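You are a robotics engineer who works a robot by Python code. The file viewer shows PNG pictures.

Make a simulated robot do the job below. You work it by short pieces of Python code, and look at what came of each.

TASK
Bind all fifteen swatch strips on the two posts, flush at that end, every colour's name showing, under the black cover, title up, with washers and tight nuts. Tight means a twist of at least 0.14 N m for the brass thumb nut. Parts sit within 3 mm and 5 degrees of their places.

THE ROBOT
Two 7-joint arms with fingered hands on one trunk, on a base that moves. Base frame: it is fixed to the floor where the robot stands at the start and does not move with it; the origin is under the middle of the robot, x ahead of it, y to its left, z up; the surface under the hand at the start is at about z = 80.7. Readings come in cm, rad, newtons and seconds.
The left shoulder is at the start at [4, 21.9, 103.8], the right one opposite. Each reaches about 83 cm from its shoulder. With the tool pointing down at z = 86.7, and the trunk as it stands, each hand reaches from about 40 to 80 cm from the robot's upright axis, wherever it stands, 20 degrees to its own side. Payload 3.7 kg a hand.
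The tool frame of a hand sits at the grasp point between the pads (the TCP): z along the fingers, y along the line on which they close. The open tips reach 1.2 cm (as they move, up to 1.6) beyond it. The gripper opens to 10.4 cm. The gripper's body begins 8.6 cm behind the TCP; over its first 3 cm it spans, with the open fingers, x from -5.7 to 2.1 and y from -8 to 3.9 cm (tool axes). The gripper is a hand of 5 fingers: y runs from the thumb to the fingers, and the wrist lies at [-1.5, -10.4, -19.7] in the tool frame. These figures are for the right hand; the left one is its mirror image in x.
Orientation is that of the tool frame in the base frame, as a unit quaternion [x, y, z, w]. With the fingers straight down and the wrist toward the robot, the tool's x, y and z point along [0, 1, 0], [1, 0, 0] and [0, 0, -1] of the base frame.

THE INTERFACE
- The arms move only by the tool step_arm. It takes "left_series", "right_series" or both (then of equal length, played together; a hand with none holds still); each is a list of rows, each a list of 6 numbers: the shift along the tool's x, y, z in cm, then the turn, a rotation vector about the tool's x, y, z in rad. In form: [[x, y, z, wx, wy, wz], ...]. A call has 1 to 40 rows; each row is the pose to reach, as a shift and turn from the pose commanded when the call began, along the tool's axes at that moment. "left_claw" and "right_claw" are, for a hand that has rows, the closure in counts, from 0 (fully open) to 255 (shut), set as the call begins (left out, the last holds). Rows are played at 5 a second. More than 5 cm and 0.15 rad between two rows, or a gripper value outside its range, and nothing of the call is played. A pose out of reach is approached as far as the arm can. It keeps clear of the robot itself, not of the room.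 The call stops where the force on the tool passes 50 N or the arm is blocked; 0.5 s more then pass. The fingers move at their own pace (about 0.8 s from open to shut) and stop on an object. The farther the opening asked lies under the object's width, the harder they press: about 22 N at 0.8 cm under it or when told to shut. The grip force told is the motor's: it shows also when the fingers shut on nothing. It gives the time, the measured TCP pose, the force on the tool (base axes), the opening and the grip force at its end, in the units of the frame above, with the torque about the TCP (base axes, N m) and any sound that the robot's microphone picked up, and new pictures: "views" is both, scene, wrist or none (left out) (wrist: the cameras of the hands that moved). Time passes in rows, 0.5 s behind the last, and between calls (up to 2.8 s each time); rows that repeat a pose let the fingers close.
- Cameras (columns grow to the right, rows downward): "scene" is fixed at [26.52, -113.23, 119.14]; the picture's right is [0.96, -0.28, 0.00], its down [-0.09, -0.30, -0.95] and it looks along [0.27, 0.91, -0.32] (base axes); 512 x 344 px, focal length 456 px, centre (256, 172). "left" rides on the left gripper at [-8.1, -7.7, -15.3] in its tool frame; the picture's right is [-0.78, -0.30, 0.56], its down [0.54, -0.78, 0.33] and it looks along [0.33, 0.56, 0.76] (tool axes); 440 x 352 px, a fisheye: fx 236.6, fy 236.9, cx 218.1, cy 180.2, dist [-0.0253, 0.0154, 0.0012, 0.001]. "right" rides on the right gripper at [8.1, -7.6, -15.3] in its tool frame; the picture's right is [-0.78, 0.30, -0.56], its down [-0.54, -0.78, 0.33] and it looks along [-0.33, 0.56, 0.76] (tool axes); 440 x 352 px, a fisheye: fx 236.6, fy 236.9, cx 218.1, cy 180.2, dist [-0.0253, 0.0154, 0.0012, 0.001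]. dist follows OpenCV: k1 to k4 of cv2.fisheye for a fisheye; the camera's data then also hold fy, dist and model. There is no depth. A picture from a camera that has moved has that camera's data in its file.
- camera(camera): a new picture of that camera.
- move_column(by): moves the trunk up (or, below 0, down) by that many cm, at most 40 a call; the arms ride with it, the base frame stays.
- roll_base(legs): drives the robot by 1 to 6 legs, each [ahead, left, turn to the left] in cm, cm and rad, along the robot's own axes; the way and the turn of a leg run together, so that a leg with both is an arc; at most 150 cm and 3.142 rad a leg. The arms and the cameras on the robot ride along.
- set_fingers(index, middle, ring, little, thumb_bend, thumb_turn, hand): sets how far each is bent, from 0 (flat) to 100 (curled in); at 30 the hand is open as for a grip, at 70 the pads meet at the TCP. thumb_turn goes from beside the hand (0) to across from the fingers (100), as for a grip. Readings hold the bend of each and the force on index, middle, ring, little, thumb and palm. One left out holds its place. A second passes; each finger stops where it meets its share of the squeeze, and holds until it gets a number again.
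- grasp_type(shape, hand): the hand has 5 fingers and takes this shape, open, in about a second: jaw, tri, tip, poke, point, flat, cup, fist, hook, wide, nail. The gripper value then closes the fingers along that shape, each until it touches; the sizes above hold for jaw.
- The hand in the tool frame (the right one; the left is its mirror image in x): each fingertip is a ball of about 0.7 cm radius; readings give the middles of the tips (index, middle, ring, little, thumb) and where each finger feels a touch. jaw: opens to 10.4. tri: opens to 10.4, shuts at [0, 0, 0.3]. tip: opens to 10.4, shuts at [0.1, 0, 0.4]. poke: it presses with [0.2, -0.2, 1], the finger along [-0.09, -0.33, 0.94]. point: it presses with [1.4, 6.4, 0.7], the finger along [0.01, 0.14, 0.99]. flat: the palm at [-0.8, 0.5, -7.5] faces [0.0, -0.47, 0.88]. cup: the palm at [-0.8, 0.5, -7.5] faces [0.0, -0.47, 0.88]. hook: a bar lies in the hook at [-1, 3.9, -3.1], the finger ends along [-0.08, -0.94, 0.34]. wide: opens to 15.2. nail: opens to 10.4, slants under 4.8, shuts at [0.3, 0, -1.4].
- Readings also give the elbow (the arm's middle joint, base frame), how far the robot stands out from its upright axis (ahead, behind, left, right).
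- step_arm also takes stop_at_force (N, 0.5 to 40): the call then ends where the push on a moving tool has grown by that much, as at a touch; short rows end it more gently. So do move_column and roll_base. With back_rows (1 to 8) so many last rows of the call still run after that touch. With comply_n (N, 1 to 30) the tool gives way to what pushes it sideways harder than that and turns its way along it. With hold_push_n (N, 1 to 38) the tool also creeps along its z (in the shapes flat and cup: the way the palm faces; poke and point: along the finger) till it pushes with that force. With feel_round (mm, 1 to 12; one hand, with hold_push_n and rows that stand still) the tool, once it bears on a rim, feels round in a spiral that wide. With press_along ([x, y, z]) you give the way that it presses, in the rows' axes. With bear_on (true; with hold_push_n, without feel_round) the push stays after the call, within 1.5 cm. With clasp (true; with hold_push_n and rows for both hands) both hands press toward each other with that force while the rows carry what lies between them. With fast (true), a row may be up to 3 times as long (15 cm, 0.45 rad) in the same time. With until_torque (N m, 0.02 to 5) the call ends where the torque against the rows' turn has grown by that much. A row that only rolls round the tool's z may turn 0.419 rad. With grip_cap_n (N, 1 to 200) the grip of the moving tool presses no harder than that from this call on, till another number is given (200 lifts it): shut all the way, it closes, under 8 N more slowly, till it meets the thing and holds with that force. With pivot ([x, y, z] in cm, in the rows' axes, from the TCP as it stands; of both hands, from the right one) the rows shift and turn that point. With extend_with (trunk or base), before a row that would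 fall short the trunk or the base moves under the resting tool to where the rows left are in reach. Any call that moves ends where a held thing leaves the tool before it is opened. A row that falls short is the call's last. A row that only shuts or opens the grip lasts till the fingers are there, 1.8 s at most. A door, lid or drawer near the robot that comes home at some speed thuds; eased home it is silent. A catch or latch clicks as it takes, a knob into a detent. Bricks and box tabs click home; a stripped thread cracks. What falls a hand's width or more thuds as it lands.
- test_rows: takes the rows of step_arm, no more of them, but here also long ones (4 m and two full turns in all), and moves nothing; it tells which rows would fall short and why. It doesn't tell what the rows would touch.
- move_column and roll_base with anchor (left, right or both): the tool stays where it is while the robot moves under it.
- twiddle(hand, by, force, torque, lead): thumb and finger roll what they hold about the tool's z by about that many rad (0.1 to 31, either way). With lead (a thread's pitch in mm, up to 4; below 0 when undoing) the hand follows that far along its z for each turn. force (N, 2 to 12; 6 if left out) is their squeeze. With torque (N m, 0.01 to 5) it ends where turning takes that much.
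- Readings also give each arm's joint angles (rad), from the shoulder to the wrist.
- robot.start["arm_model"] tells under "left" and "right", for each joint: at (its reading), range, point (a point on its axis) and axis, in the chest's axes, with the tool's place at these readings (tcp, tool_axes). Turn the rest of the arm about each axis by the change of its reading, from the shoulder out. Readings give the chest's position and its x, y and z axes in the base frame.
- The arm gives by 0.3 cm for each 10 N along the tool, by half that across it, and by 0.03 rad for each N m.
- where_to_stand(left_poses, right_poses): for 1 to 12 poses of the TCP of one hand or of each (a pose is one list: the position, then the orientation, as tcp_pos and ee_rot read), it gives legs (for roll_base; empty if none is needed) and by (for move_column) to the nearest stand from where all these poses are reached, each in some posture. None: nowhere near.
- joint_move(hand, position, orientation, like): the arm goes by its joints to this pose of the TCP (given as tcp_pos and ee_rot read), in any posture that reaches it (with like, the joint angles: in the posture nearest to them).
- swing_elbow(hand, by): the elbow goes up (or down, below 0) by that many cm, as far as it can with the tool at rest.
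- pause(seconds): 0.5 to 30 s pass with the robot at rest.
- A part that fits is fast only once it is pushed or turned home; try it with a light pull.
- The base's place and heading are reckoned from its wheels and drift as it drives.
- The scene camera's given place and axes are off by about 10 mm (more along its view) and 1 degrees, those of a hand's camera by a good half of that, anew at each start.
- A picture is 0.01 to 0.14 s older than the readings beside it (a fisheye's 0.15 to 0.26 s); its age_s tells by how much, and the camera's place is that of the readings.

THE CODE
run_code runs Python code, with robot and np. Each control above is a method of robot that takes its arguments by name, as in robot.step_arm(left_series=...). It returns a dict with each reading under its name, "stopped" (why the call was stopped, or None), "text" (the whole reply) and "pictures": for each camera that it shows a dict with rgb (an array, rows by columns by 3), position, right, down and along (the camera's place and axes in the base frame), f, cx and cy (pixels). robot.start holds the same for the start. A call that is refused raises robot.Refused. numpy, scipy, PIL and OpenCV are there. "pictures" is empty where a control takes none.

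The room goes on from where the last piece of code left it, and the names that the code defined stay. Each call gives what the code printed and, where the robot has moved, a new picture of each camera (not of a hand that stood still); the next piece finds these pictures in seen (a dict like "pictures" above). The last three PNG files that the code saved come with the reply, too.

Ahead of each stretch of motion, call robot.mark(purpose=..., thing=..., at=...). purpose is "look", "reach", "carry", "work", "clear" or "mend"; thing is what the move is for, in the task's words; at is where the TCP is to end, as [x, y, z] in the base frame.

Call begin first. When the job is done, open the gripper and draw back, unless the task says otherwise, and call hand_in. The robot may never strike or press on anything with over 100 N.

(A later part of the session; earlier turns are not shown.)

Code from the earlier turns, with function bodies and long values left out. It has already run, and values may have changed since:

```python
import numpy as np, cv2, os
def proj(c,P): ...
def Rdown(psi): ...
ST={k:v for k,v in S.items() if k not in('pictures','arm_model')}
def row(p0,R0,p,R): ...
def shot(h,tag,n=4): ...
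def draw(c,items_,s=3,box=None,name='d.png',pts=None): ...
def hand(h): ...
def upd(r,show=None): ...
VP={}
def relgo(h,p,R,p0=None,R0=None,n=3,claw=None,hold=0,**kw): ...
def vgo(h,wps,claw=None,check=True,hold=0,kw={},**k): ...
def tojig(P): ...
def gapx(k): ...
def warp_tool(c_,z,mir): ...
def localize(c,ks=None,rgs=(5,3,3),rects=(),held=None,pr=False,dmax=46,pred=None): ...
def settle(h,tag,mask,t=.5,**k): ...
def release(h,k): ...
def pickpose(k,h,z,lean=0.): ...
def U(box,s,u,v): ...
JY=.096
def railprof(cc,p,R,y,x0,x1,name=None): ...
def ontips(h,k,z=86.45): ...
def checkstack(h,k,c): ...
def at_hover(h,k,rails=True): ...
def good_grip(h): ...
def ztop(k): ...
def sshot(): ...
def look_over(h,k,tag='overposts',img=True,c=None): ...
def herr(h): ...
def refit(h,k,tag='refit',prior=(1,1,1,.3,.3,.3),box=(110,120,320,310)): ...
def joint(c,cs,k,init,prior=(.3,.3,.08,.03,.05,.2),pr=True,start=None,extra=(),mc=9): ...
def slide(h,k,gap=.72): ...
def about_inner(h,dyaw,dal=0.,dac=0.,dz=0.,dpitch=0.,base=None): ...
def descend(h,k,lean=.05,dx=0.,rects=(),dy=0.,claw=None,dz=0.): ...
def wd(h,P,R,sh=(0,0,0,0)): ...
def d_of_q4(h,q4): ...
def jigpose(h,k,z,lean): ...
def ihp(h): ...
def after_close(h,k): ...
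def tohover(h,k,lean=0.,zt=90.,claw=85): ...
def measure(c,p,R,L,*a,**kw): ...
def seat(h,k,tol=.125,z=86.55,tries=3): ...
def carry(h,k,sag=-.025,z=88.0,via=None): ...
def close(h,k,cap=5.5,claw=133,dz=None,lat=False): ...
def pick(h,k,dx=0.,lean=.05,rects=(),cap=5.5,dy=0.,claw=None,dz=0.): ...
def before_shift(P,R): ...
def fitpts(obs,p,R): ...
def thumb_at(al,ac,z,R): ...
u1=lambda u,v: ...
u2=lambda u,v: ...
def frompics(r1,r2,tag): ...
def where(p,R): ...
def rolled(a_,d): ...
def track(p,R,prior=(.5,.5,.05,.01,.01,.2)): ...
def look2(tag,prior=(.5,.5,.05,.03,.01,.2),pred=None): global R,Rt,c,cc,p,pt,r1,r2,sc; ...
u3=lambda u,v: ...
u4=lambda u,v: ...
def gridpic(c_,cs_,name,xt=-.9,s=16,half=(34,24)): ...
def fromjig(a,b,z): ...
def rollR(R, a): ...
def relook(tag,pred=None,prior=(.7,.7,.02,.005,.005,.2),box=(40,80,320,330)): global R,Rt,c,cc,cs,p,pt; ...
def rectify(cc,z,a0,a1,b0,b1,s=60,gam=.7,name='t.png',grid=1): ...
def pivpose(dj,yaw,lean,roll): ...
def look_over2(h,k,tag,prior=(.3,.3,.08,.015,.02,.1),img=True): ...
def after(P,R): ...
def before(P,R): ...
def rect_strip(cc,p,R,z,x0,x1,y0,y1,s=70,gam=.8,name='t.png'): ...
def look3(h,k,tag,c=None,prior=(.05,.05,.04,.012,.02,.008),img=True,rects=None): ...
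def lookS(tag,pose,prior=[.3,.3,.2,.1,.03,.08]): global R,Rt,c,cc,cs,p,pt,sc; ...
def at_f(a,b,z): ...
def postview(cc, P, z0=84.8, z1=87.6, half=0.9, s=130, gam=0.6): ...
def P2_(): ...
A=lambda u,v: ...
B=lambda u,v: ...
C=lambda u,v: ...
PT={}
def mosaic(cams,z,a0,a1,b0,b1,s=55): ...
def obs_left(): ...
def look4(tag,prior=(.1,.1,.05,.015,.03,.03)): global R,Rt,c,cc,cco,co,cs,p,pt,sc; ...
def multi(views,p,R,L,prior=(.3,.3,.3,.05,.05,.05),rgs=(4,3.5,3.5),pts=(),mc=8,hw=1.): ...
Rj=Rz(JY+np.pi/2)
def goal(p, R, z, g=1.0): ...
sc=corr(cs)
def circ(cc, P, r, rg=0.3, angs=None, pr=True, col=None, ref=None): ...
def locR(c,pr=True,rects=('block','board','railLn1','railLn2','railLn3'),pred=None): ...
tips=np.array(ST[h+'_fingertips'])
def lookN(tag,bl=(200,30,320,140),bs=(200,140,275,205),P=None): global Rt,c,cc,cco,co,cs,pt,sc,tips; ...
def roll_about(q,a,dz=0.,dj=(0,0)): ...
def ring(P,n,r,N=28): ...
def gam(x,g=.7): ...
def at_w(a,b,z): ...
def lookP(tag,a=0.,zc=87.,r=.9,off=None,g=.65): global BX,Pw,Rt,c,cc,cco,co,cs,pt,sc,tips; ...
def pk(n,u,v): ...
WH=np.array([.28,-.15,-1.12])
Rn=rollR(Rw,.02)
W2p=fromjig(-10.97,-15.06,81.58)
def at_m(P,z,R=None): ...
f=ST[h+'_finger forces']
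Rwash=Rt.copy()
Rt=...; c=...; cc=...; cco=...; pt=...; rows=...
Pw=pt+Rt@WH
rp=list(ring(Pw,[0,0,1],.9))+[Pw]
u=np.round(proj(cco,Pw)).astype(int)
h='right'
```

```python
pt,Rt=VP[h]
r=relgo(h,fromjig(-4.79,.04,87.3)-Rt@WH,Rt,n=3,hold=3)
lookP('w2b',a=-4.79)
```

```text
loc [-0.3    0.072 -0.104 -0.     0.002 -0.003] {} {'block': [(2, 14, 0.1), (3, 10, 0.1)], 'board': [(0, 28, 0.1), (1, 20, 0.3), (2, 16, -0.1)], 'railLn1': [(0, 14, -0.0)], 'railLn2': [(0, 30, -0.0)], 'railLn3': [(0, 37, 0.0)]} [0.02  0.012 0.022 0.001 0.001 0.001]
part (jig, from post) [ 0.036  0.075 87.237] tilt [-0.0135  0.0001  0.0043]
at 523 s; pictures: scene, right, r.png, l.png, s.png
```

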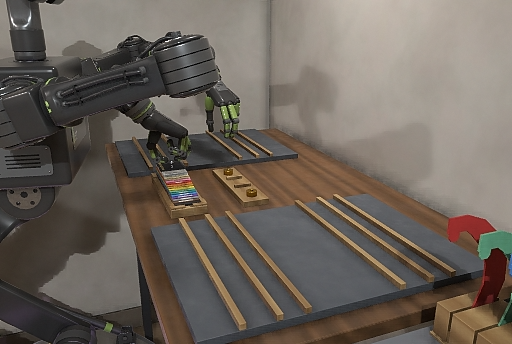

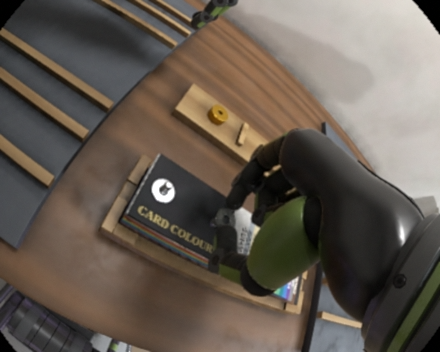

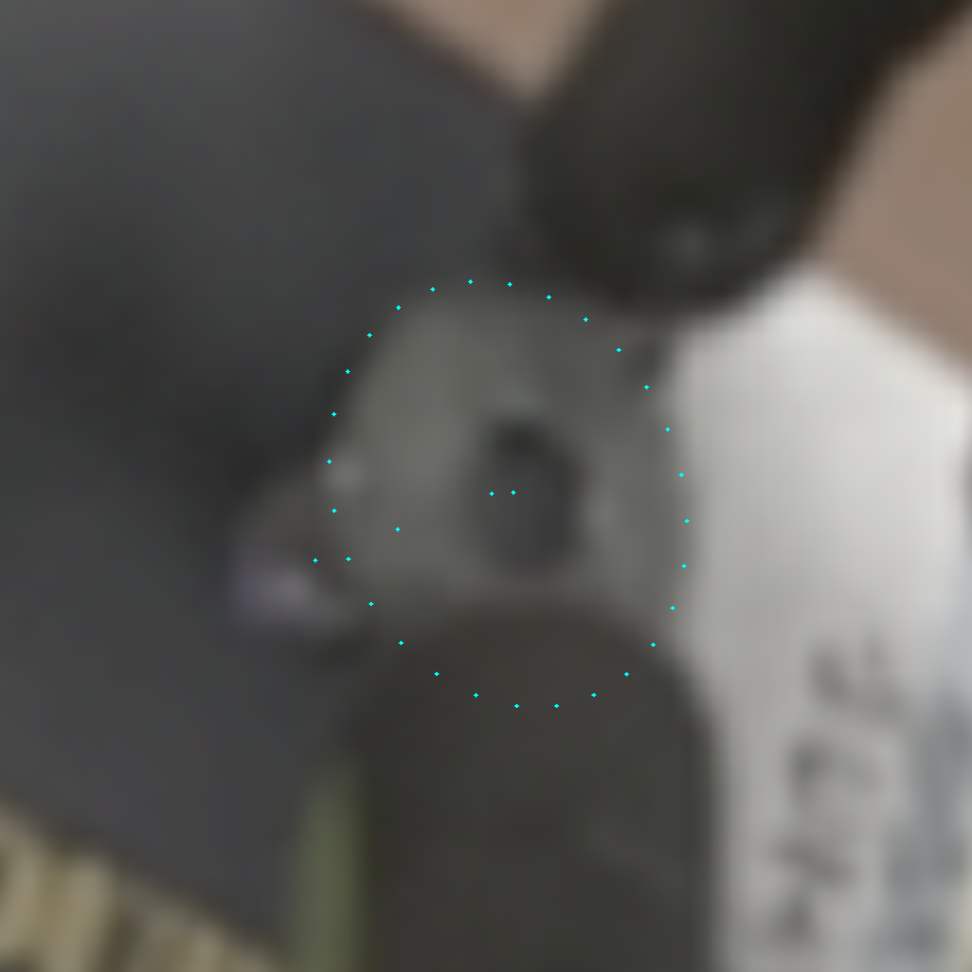

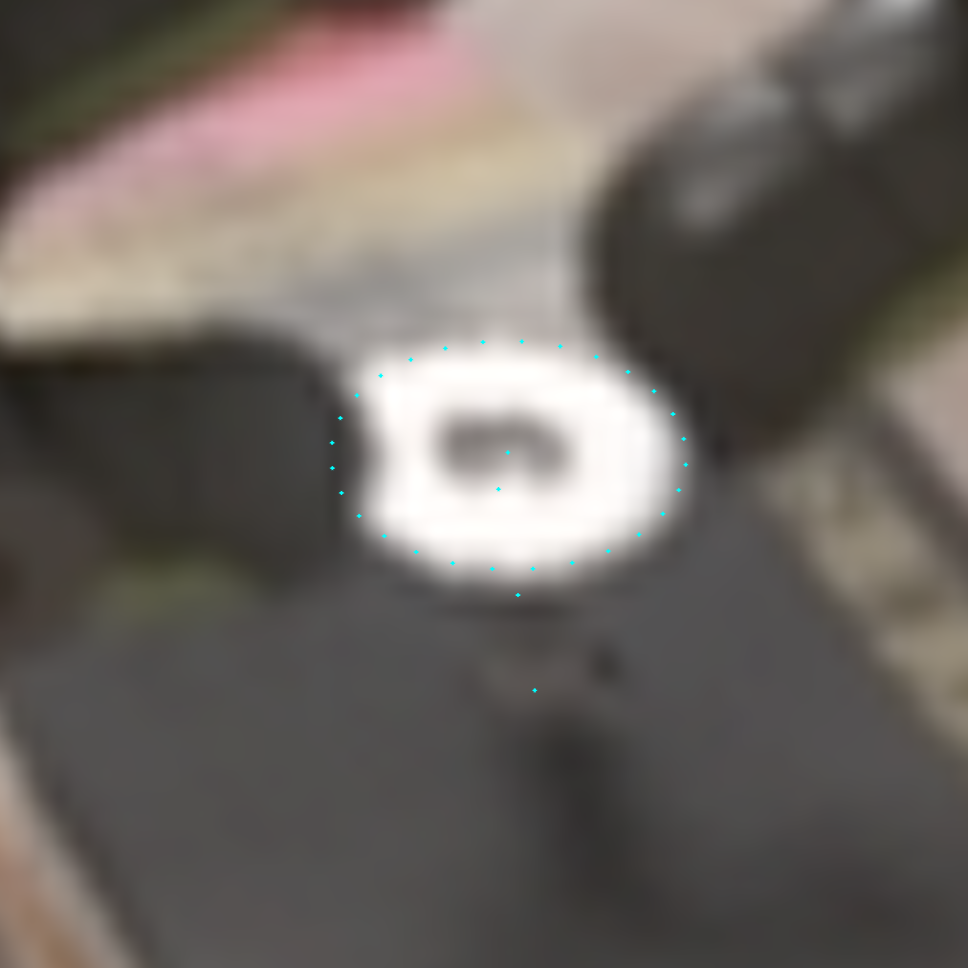

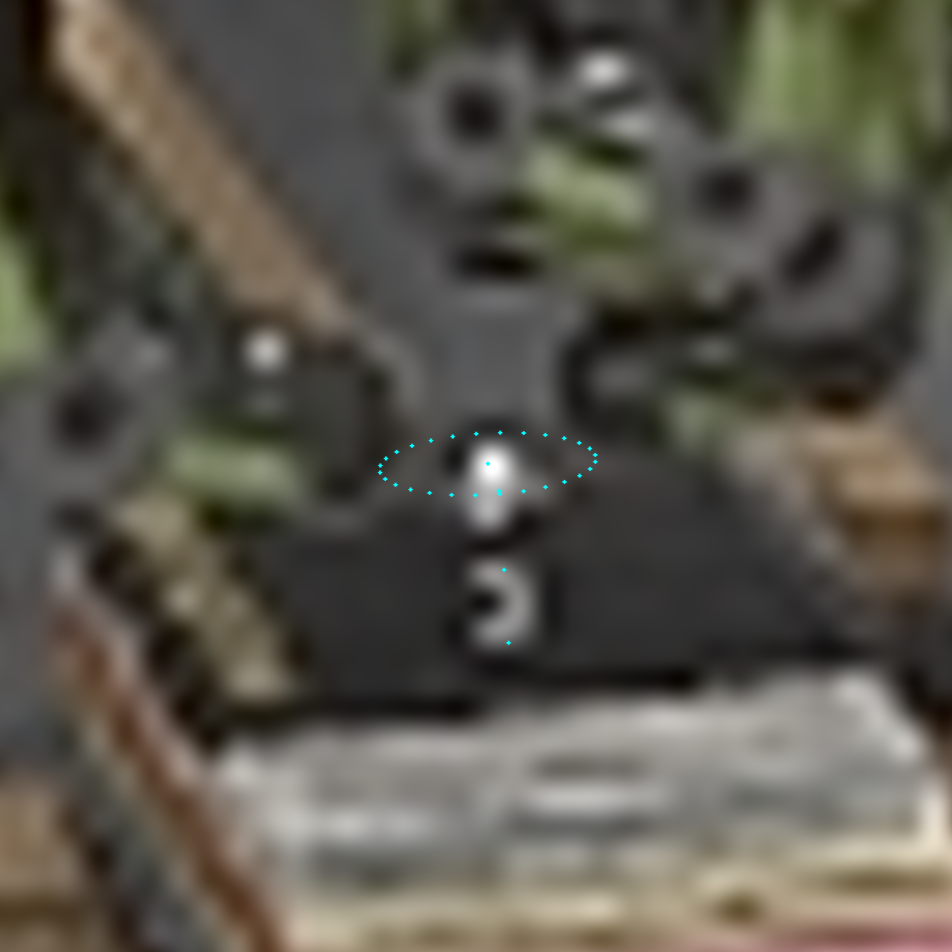

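```python
pt,Rt=VP[h]
tgt=fromjig(-4.79+.01,.05,86.15)-Rt@WH
d=Rt.T@(tgt-pt); print(d)
n=9
rows=[[float(d[0]*min(1,(i+1)/2)),float(d[1]*(i+1)/n+ (0)),float(d[2]*(i+1)/n),0,0,0] for i in range(n)]
# lateral correction first, straight down after
dv=Rt.T@np.array([0,0,tgt[2]-pt[2]]); dl=d-dv
rows=[[float(x) for x in np.r_[dl*min(1,(i+1)/2)+dv*(i+1)/n,0,0,0]] for i in range(n)]
rows+=[rows[-1]]*2
r=upd(robot.step_arm(right_series=rows,stop_at_force=2.5)); print(r['stopped']); print(r.get('sound')); hand(h)
VP[h]=(tgt,Rt)
lookP('w2c',a=-4.79,zc=86.3)
```

```text
[-0.0264037   0.01025259  1.08770739]
STOPPED: stopped in row 4 (right hand): the held thing left the tool; the commanded pose is now the measured one
  >> stopped in row 4 (right hand): the held thing left the tool; the commanded pose is now the measured one
stopped in row 4 (right hand): the held thing left the tool; the commanded pose is now the measured one
None
{'tcp_pos': [36.5, -9.01, 86.02], 'force': [-0.1, 0.3, 2.0], 'finger_gap': 0.04, 'grasp_force': 0.8, 'bend': [75.0, 93.0, 95.0, 96.0, 50.0, 100.0], 'finger forces': [0.4, 0.0, 0.0, 0.0, 0.9, 0.0], 'fingertips': [[0.41, 0.57, -1.3], [-0.85, -0.45, -4.7], [-2.5, -0.71, -5.48], [-3.63, -0.78, -6.24], [0.19, -0.92, -1.51]], 'touch': [[0.39, 0.09, -0.77], None, None, None, [0.4, -0.4, -0.65]]}
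loc [-0.2    0.235 -0.128  0.001  0.001 -0.004] {} {'block': [(2, 14, 0.2), (3, 10, 0.3)], 'board': [(0, 28, 0.1), (1, 20, 0.2), (2, 16, -0.1)], 'railLn1': [(0, 13, -0.2)], 'railLn2': [(0, 29, 0.0)], 'railLn3': [(0, 36, 0.1)]} [0.02  0.011 0.022 0.001 0.001 0.001]
part (jig, from post) [-0.017 -0.018 86.967] tilt [-0.0142  0.0003  0.0053]
at 525 s; pictures: scene, right, r.png, l.png, s.png
```

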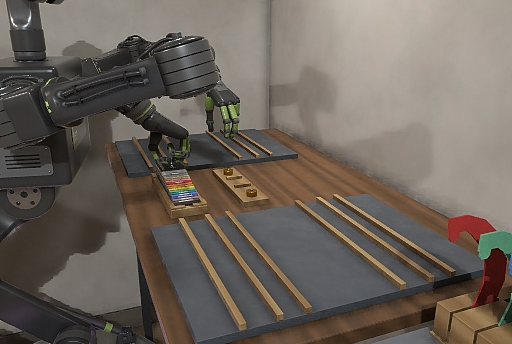

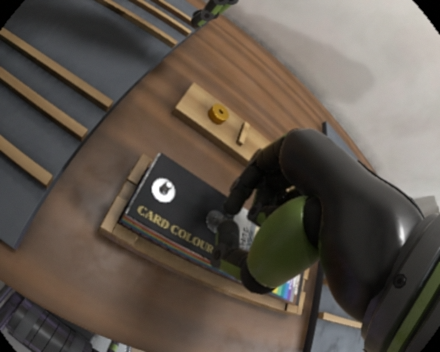

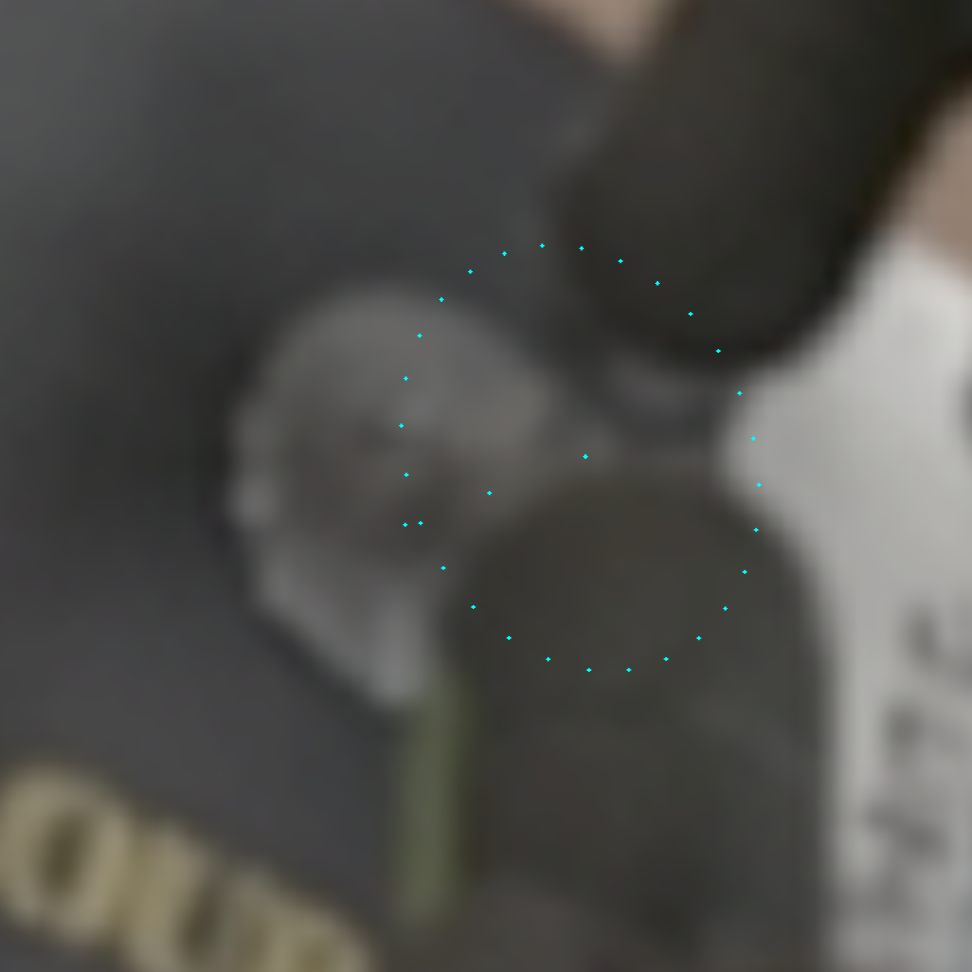

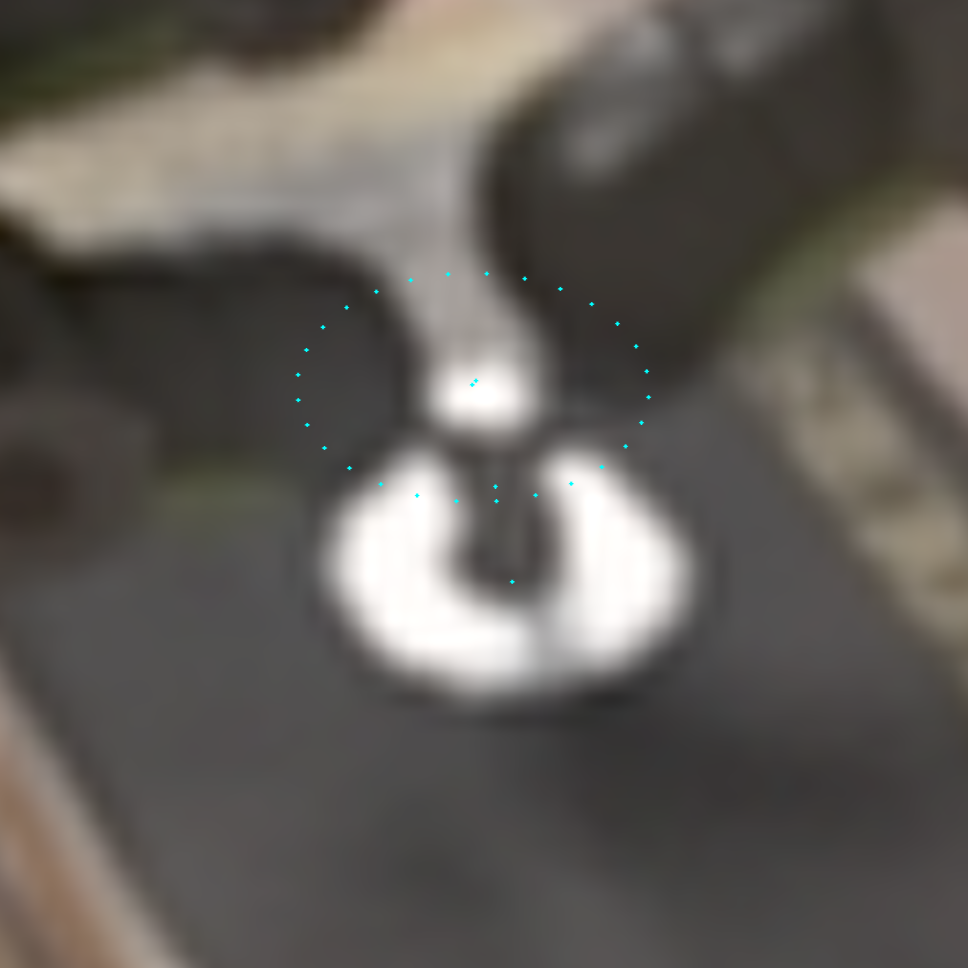

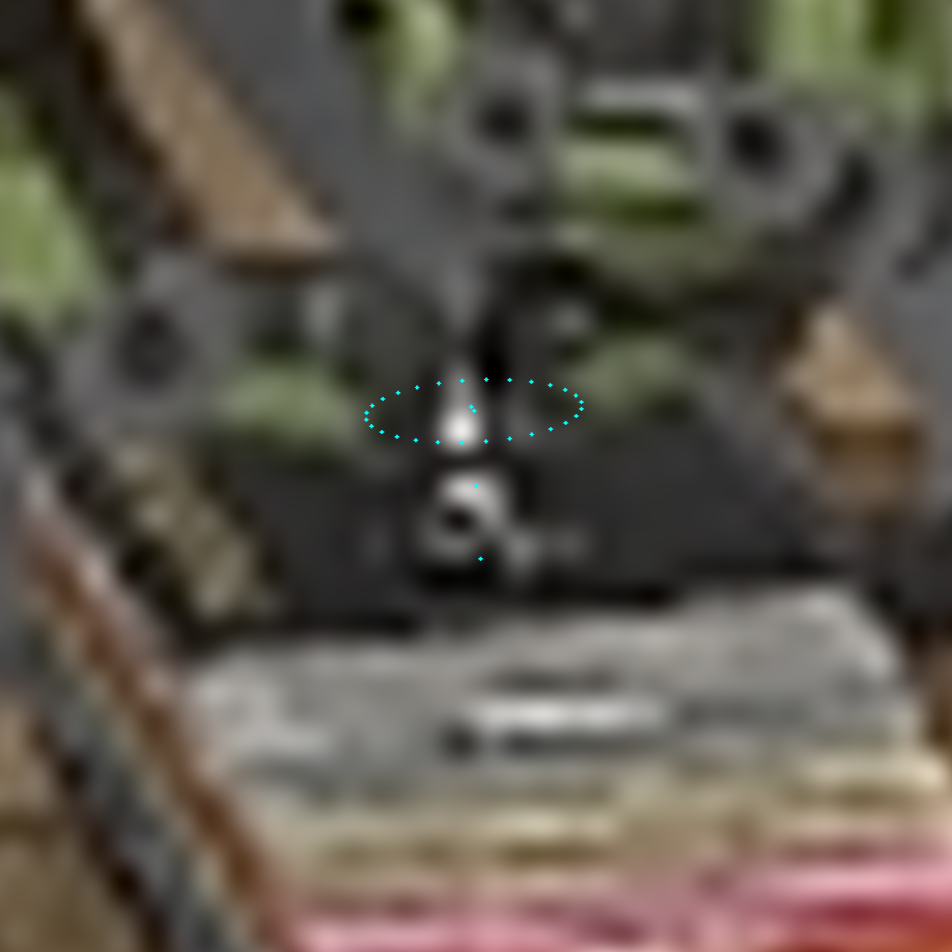

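```python
pt,Rt=VP[h]
print({k:v for k,v in ST.items() if 'torque' in k})
for a in (0,-4.79):
    for ps in (1.2,.8,.4,.1,-.2,-.4,-.6,-.9):
        p1=fromjig(a,0,88.3)
        rows=[[float(x) for x in row(pt,Rt,fromjig(a,0,89),Rdown(JY))],[float(x) for x in row(pt,Rt,p1,Rdown(ps))]]
        t=robot.test_rows(right_series=rows)['text']
        print(a,ps,t[:230])
```

```text
{'left_torque': [-0.03, 0.01, 0.03], 'right_torque': [-0.03, -0.01, -0.01]}
0 1.2 every row is in reach
right fingertips at the last pose, as now bent (base frame): [[35.6, -3.2, 89.8], [36.3, -4.6, 93.2], [37.8, -5.5, 94.0], [38.9, -6.0, 94.7], [35.2, -4.7, 90.0]]
0 0.8 every row is in reach
right fingertips at the last pose, as now bent (base frame): [[35.8, -3.2, 89.8], [36.0, -4.8, 93.2], [37.0, -6.2, 94.0], [37.8, -7.1, 94.7], [34.9, -4.4, 90.0]]
0 0.4 every row is in reach
right fingertips at the last pose, as now bent (base frame): [[36.1, -3.3, 89.8], [35.7, -4.8, 93.2], [36.0, -6.5, 94.0], [36.4, -7.6, 94.7], [34.8, -4.1, 90.0]]
0 0.1 every row is in reach
right fingertips at the last pose, as now bent (base frame): [[36.3, -3.5, 89.8], [35.4, -4.8, 93.2], [35.3, -6.5, 94.0], [35.3, -7.7, 94.7], [34.8, -3.8, 90.0]]
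0 -0.2 every row is in reach
right fingertips at the last pose, as now bent (base frame): [[36.4, -3.6, 89.8], [35.2, -4.6, 93.2], [34.5, -6.2, 94.0], [34.2, -7.4, 94.7], [34.9, -3.5, 90.0]]
0 -0.4 every row is in reach
right fingertips at the last pose, as now bent (base frame): [[36.4, -3.8, 89.8], [35.0, -4.5, 93.2], [34.1, -6.0, 94.0], [33.5, -7.0, 94.7], [35.0, -3.4, 90.0]]
0 -0.6 every row is in reach
right fingertips at the last pose, as now bent (base frame): [[36.4, -3.9, 89.8], [34.9, -4.4, 93.2], [33.7, -5.6, 94.0], [33.0, -6.5, 94.7], [35.1, -3.2, 90.0]]
0 -0.9 every row is in reach
right fingertips at the last pose, as now bent (base frame): [[36.4, -4.1, 89.8], [34.8, -4.1, 93.2], [33.3, -4.9, 94.0], [32.3, -5.6, 94.7], [35.3, -3.1, 90.0]]
-4.79 1.2 every row is in reach
right fingertips at the last pose, as now bent (base frame): [[36.0, -8.0, 89.8], [36.8, -9.3, 93.2], [38.3, -10.2, 94.0], [39.3, -10.8, 94.7], [35.7, -9.4, 90.0]]
-4.79 0.8 every row is in reach
right fingertips at the last pose, as now bent (base frame): [[36.3, -8.0, 89.8], [36.5, -9.5, 93.2], [37.5, -10.9, 94.0], [38.3, -11.8, 94.7], [35.4, -9.2, 90.0]]
-4.79 0.4 every row is in reach
right fingertips at the last pose, as now bent (base frame): [[36.6, -8.1, 89.8], [36.1, -9.6, 93.2], [36.5, -11.3, 94.0], [36.9, -12.4, 94.7], [35.3, -8.9, 90.0]]
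-4.79 0.1 every row is in reach
right fingertips at the last pose, as now bent (base frame): [[36.7, -8.2, 89.8], [35.9, -9.5, 93.2], [35.7, -11.2, 94.0], [35.8, -12.4, 94.7], [35.3, -8.6, 90.0]]
-4.79 -0.2 every row is in reach
right fingertips at the last pose, as now bent (base frame): [[36.9, -8.4, 89.8], [35.6, -9.4, 93.2], [35.0, -11.0, 94.0], [34.7, -12.2, 94.7], [35.3, -8.3, 90.0]]
-4.79 -0.4 every row is in reach
right fingertips at the last pose, as now bent (base frame): [[36.9, -8.5, 89.8], [35.5, -9.3, 93.2], [34.6, -10.7, 94.0], [34.0, -11.8, 94.7], [35.4, -8.1, 90.0]]
-4.79 -0.6 every row is in reach
right fingertips at the last pose, as now bent (base frame): [[36.9, -8.7, 89.8], [35.4, -9.1, 93.2], [34.2, -10.4, 94.0], [33.4, -11.3, 94.7], [35.6, -8.0, 90.0]]
-4.79 -0.9 every row is in reach
right fingertips at the last pose, as now bent (base frame): [[36.9, -8.9, 89.8], [35.3, -8.9, 93.2], [33.8, -9.7, 94.0], [32.8, -10.4, 94.7], [35.8, -7.9, 90.0]]
at 525 s; pictures: scene
```

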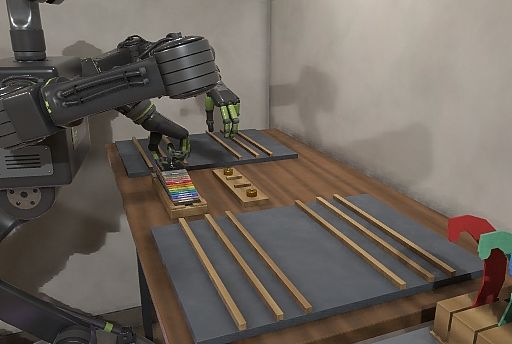

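```python
pt,Rt=VP[h]
PSN=JY+.25; Rnut=Rdown(PSN)
n1=np.array(PT['nut1'],float); print(n1,tojig(n1))
tgt=np.r_[n1[:2],85.6]
robot.mark(purpose='reach',thing='first brass thumb nut',at=[float(n1[0]),float(n1[1]),82.7])
r=vgo(h,[(pt+[0,0,1.8],Rt),(fromjig(-4.5,-4,88.6),Rdown(JY+.08)),(fromjig(-2.6,-13,87.2),Rnut),(tgt,Rnut)],claw=196,hold=1,kw=dict(grip_cap_n=200))
r=upd(robot.grasp_type(shape='tip',hand='right')); hand(h)
lookN('n1a',P=list(ring(np.r_[n1[:2],82.61],[0,0,1],1.2)))
```

```text
[50.60359988 -4.69892963 82.60953825] [ -2.40781043 -14.78678854  82.60953825]
right t 526.4 p [50.5  -4.73 85.89] psi 0.3454 tilt [0.001 0.002] F [-1.1, 0.4, 0.2] gap 2.33 grip 0.0 q [ 1.76  0.36 -1.68  1.98 -2.05  1.23 -1.84] chest z 103.05
{'tcp_pos': [50.48, -4.74, 85.87], 'force': [-0.4, -0.5, -0.5], 'finger_gap': 9.06, 'grasp_force': 0.1, 'bend': [31.0, 93.0, 95.0, 96.0, 36.0, 98.0], 'finger forces': [0.0, 0.0, 0.0, 0.1, 0.0, 0.1], 'fingertips': [[-0.05, 5.98, 0.16], [-0.85, -0.42, -4.73], [-2.5, -0.71, -5.48], [-3.63, -0.78, -6.24], [0.17, -5.81, 0.16]]}
loc [-0.124  0.07  -0.157  0.001  0.001  0.   ] {} {'board': [(0, 15, -0.1), (1, 14, -0.1), (3, 16, -0.1)], 'railLn3': [(0, 16, -0.0)]} [0.023 0.066 0.043 0.002 0.002 0.001]
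tcp jig [ -2.3  -14.67  85.54] tilt [ 0.0003  0.0052 -0.2504] tips [[-0.86, -20.48, 85.38], [-3.57, -9.0, 85.37]]
at 528 s; pictures: scene, right, r.png, l.png, s.png
```

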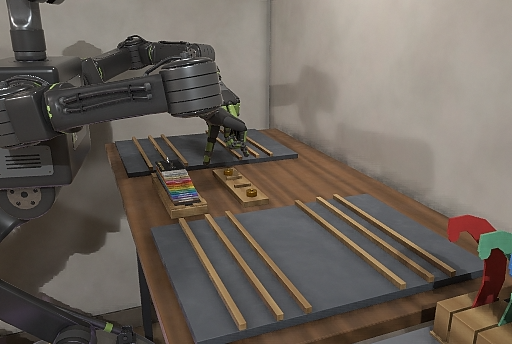

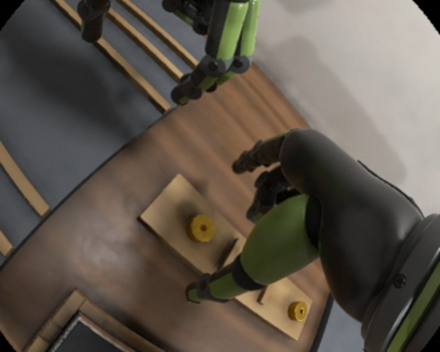

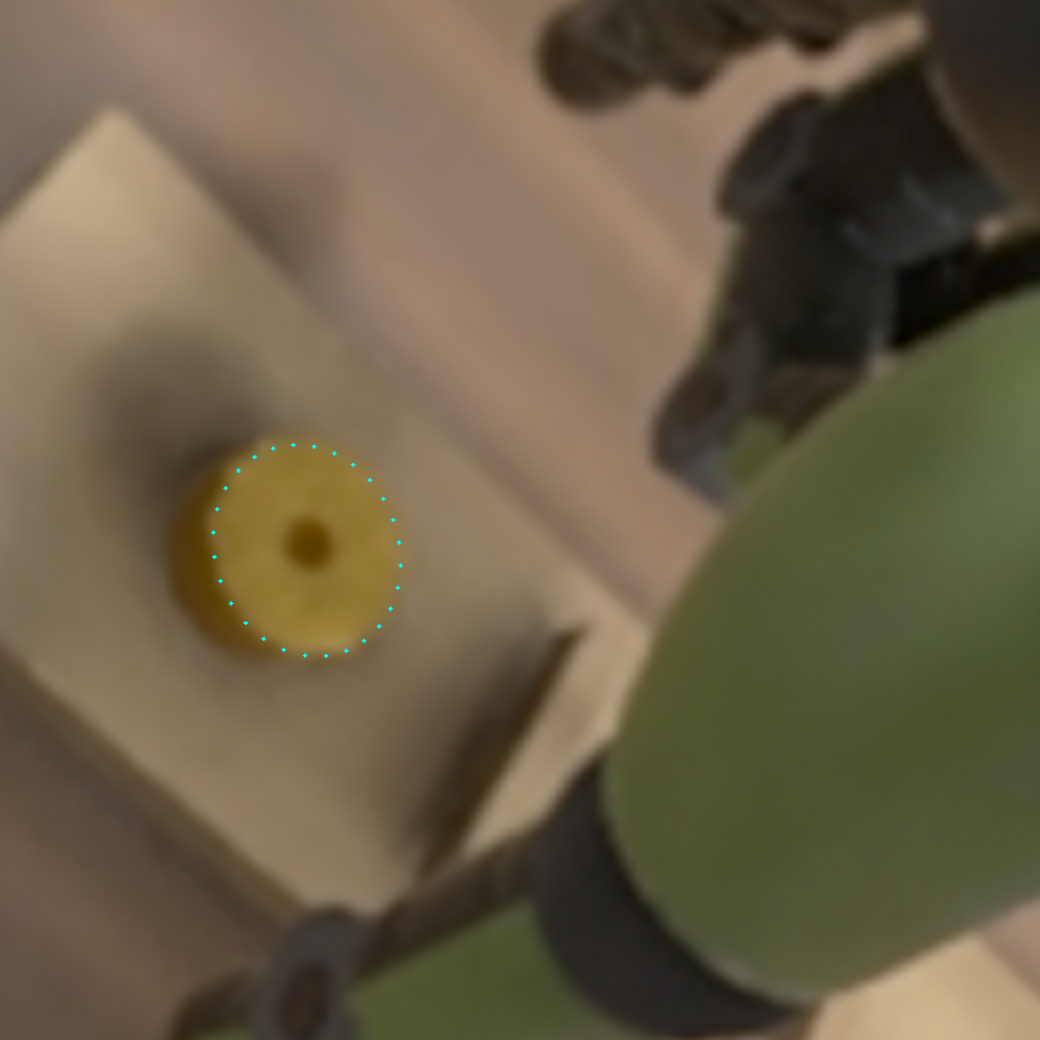

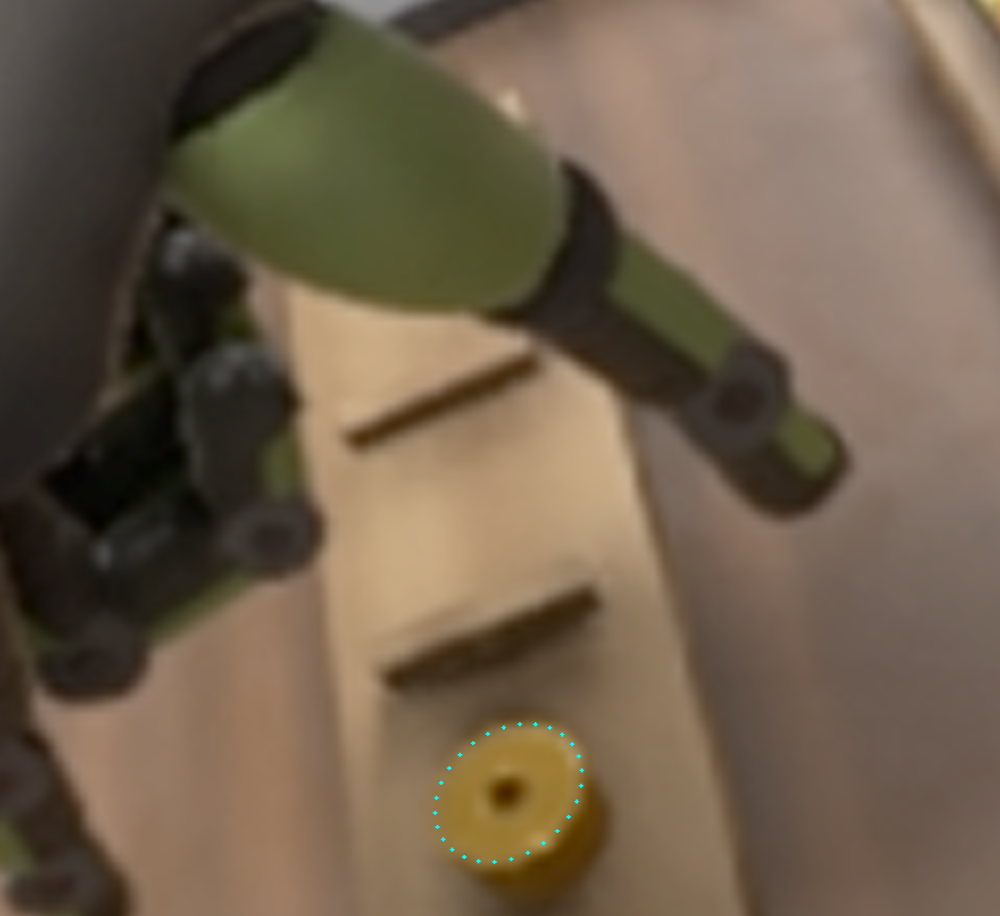

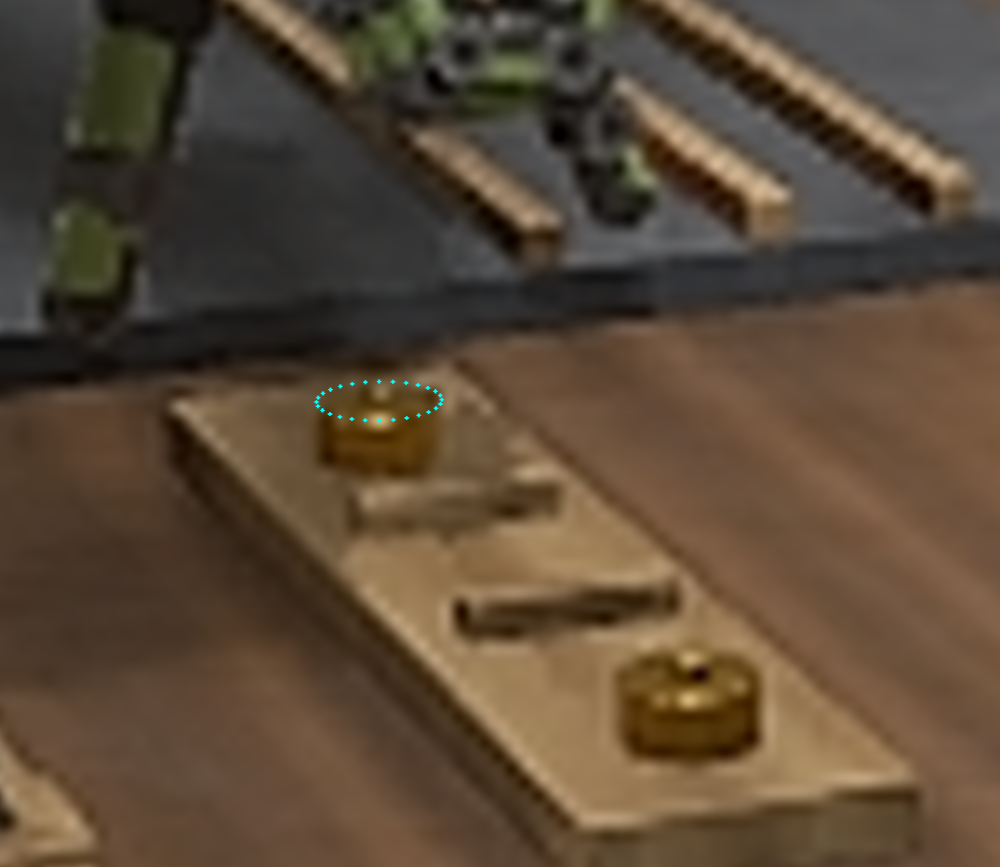

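```python
pt,Rt=VP[h]
r=relgo(h,np.r_[(n1-Rnut@np.array([.1,0,0]))[:2],83.3],Rnut,n=5,claw=162,hold=3); hand(h)
lookN('n1b',P=list(ring(np.r_[n1[:2],82.61],[0,0,1],1.2)))
print('nut in tool',np.round(Rt.T@(n1-pt),2))
```

```text
{'tcp_pos': [50.79, -5.14, 83.66], 'force': [0.7, 0.5, -0.1], 'finger_gap': 3.75, 'grasp_force': 0.1, 'bend': [56.0, 93.0, 95.0, 96.0, 56.0, 100.0], 'finger forces': [0.1, 0.0, 0.1, 0.0, 0.1, 0.1], 'fingertips': [[-0.06, 2.54, 0.41], [-0.85, -0.42, -4.73], [-2.54, -0.74, -5.66], [-3.6, -0.84, -6.16], [-0.03, -2.63, 0.28]]}
loc [-0.285  0.058 -0.088  0.002  0.    -0.001] {} {'board': [(0, 16, 0.0), (1, 28, 0.1), (3, 16, 0.0)], 'railLn3': [(0, 12, -0.1)]} [0.019 0.065 0.041 0.002 0.002 0.001]
tcp jig [ -2.56 -14.84  83.33] tilt [-0.0004 -0.0042 -0.2555] tips [[-1.98, -17.31, 82.92], [-3.26, -12.3, 83.05]]
nut in tool [ 0.17 -0.01  0.72]
at 529 s; pictures: scene, right, r.png, l.png, s.png
```

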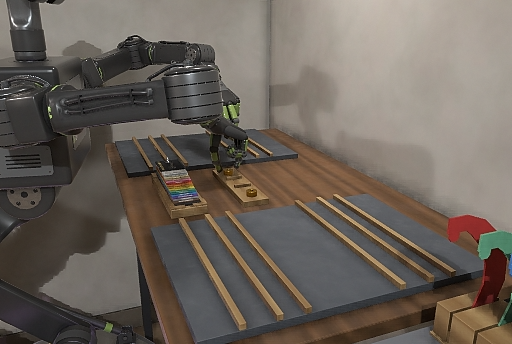

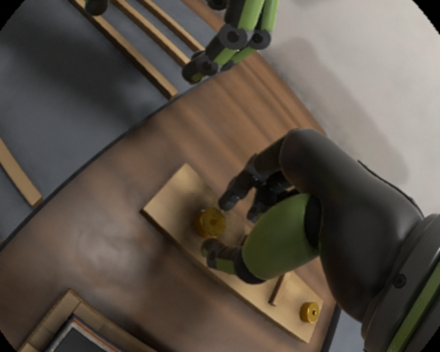

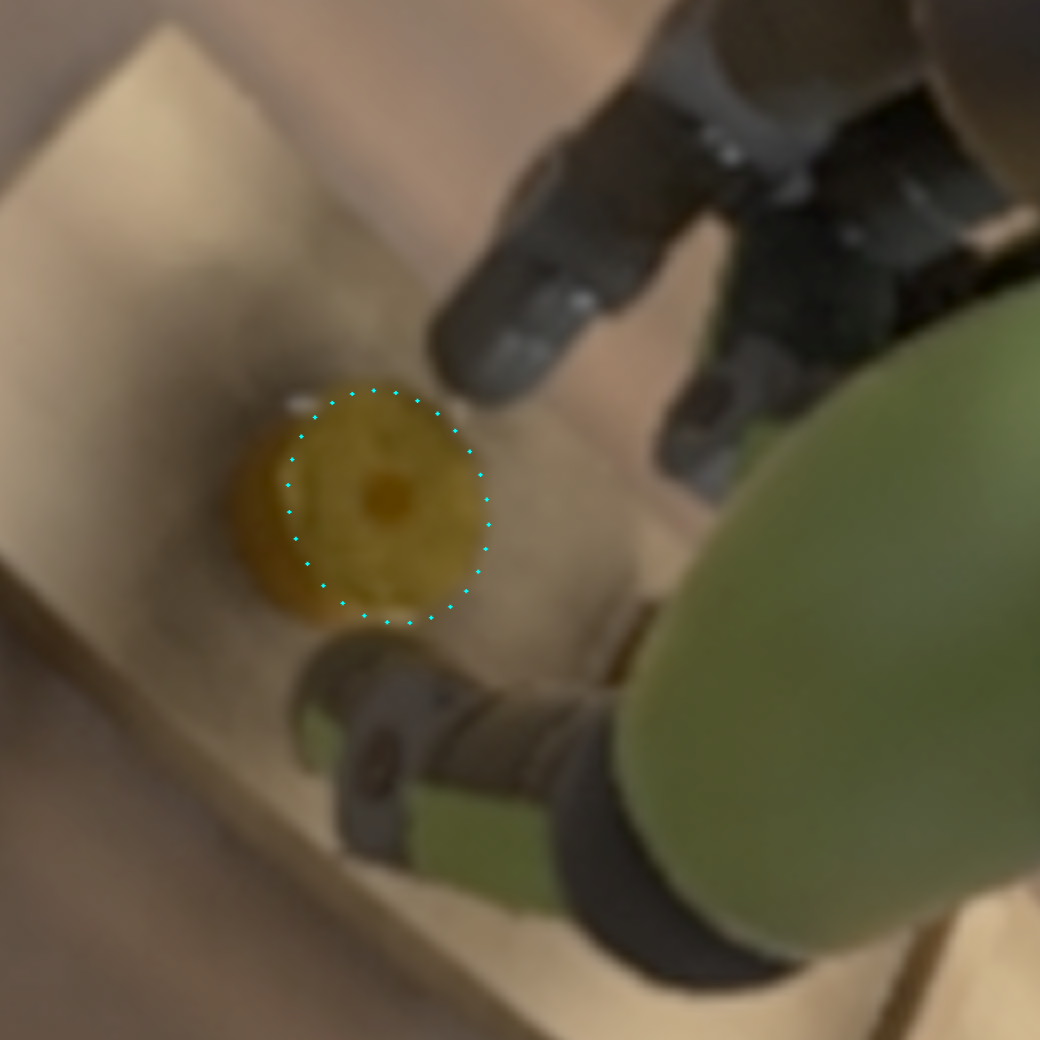

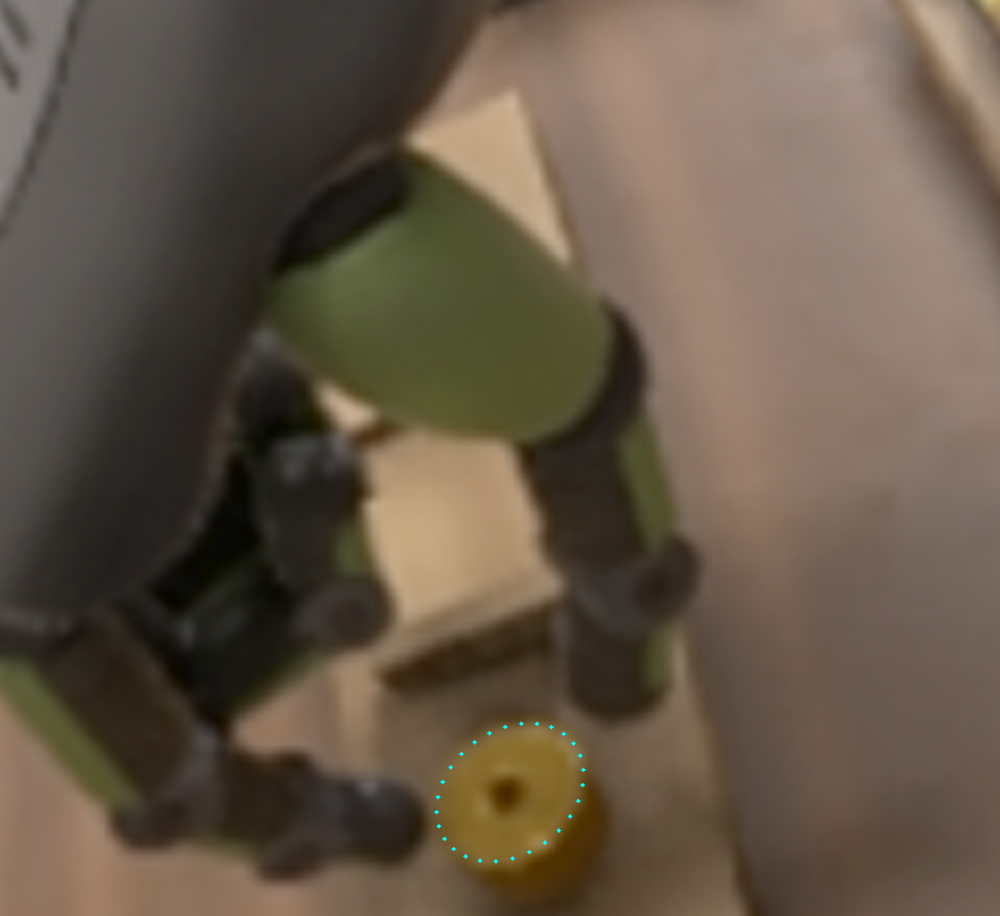

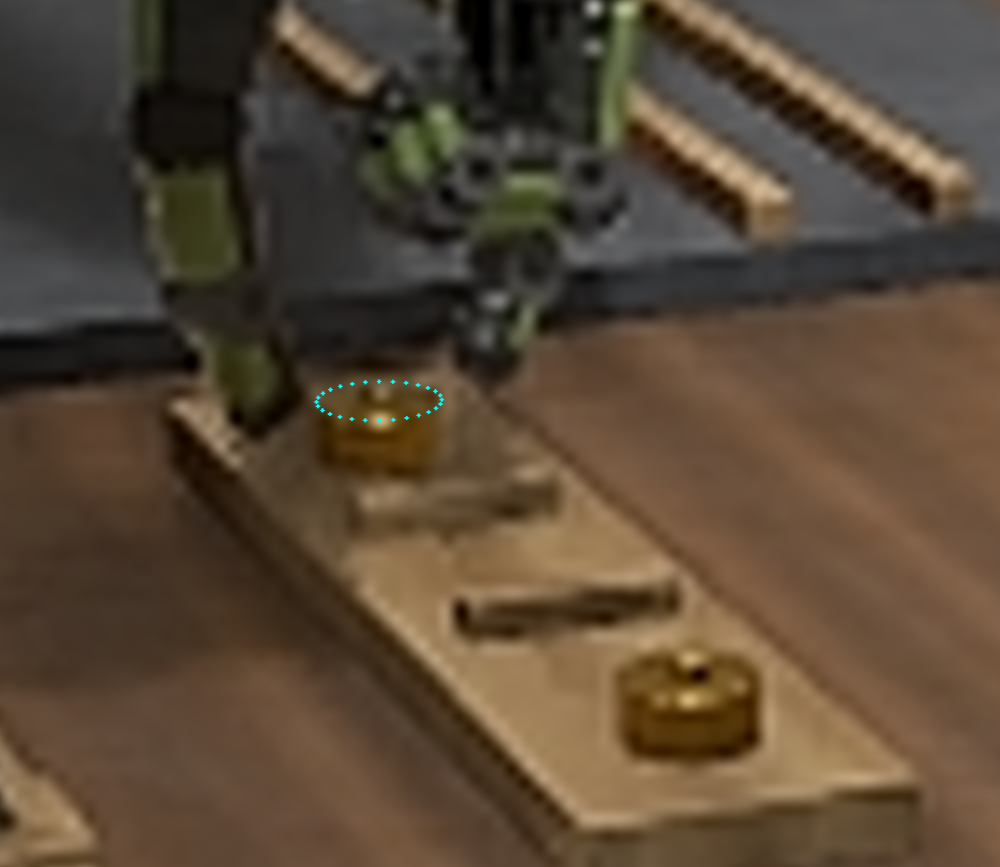

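```python
def ball(v,P,r=.7):
    a=P-np.array(v['position']); return list(ring(P,a/np.linalg.norm(a),r))
T=[pt+Rt@t for t in tips[[0,4]]]
for n,v,box,s in(('r',cc,(185,170,265,280),9),('l',cco,(225,80,300,145),14),('s',sc,(208,155,250,182),24)):
    draw(gam(v,.7),[],s=s,box=box,name=n+'.png',pts=ball(v,T[0])+ball(v,T[1])+[n1])
```

```text
at 529 s; pictures: r.png, l.png, s.png
```

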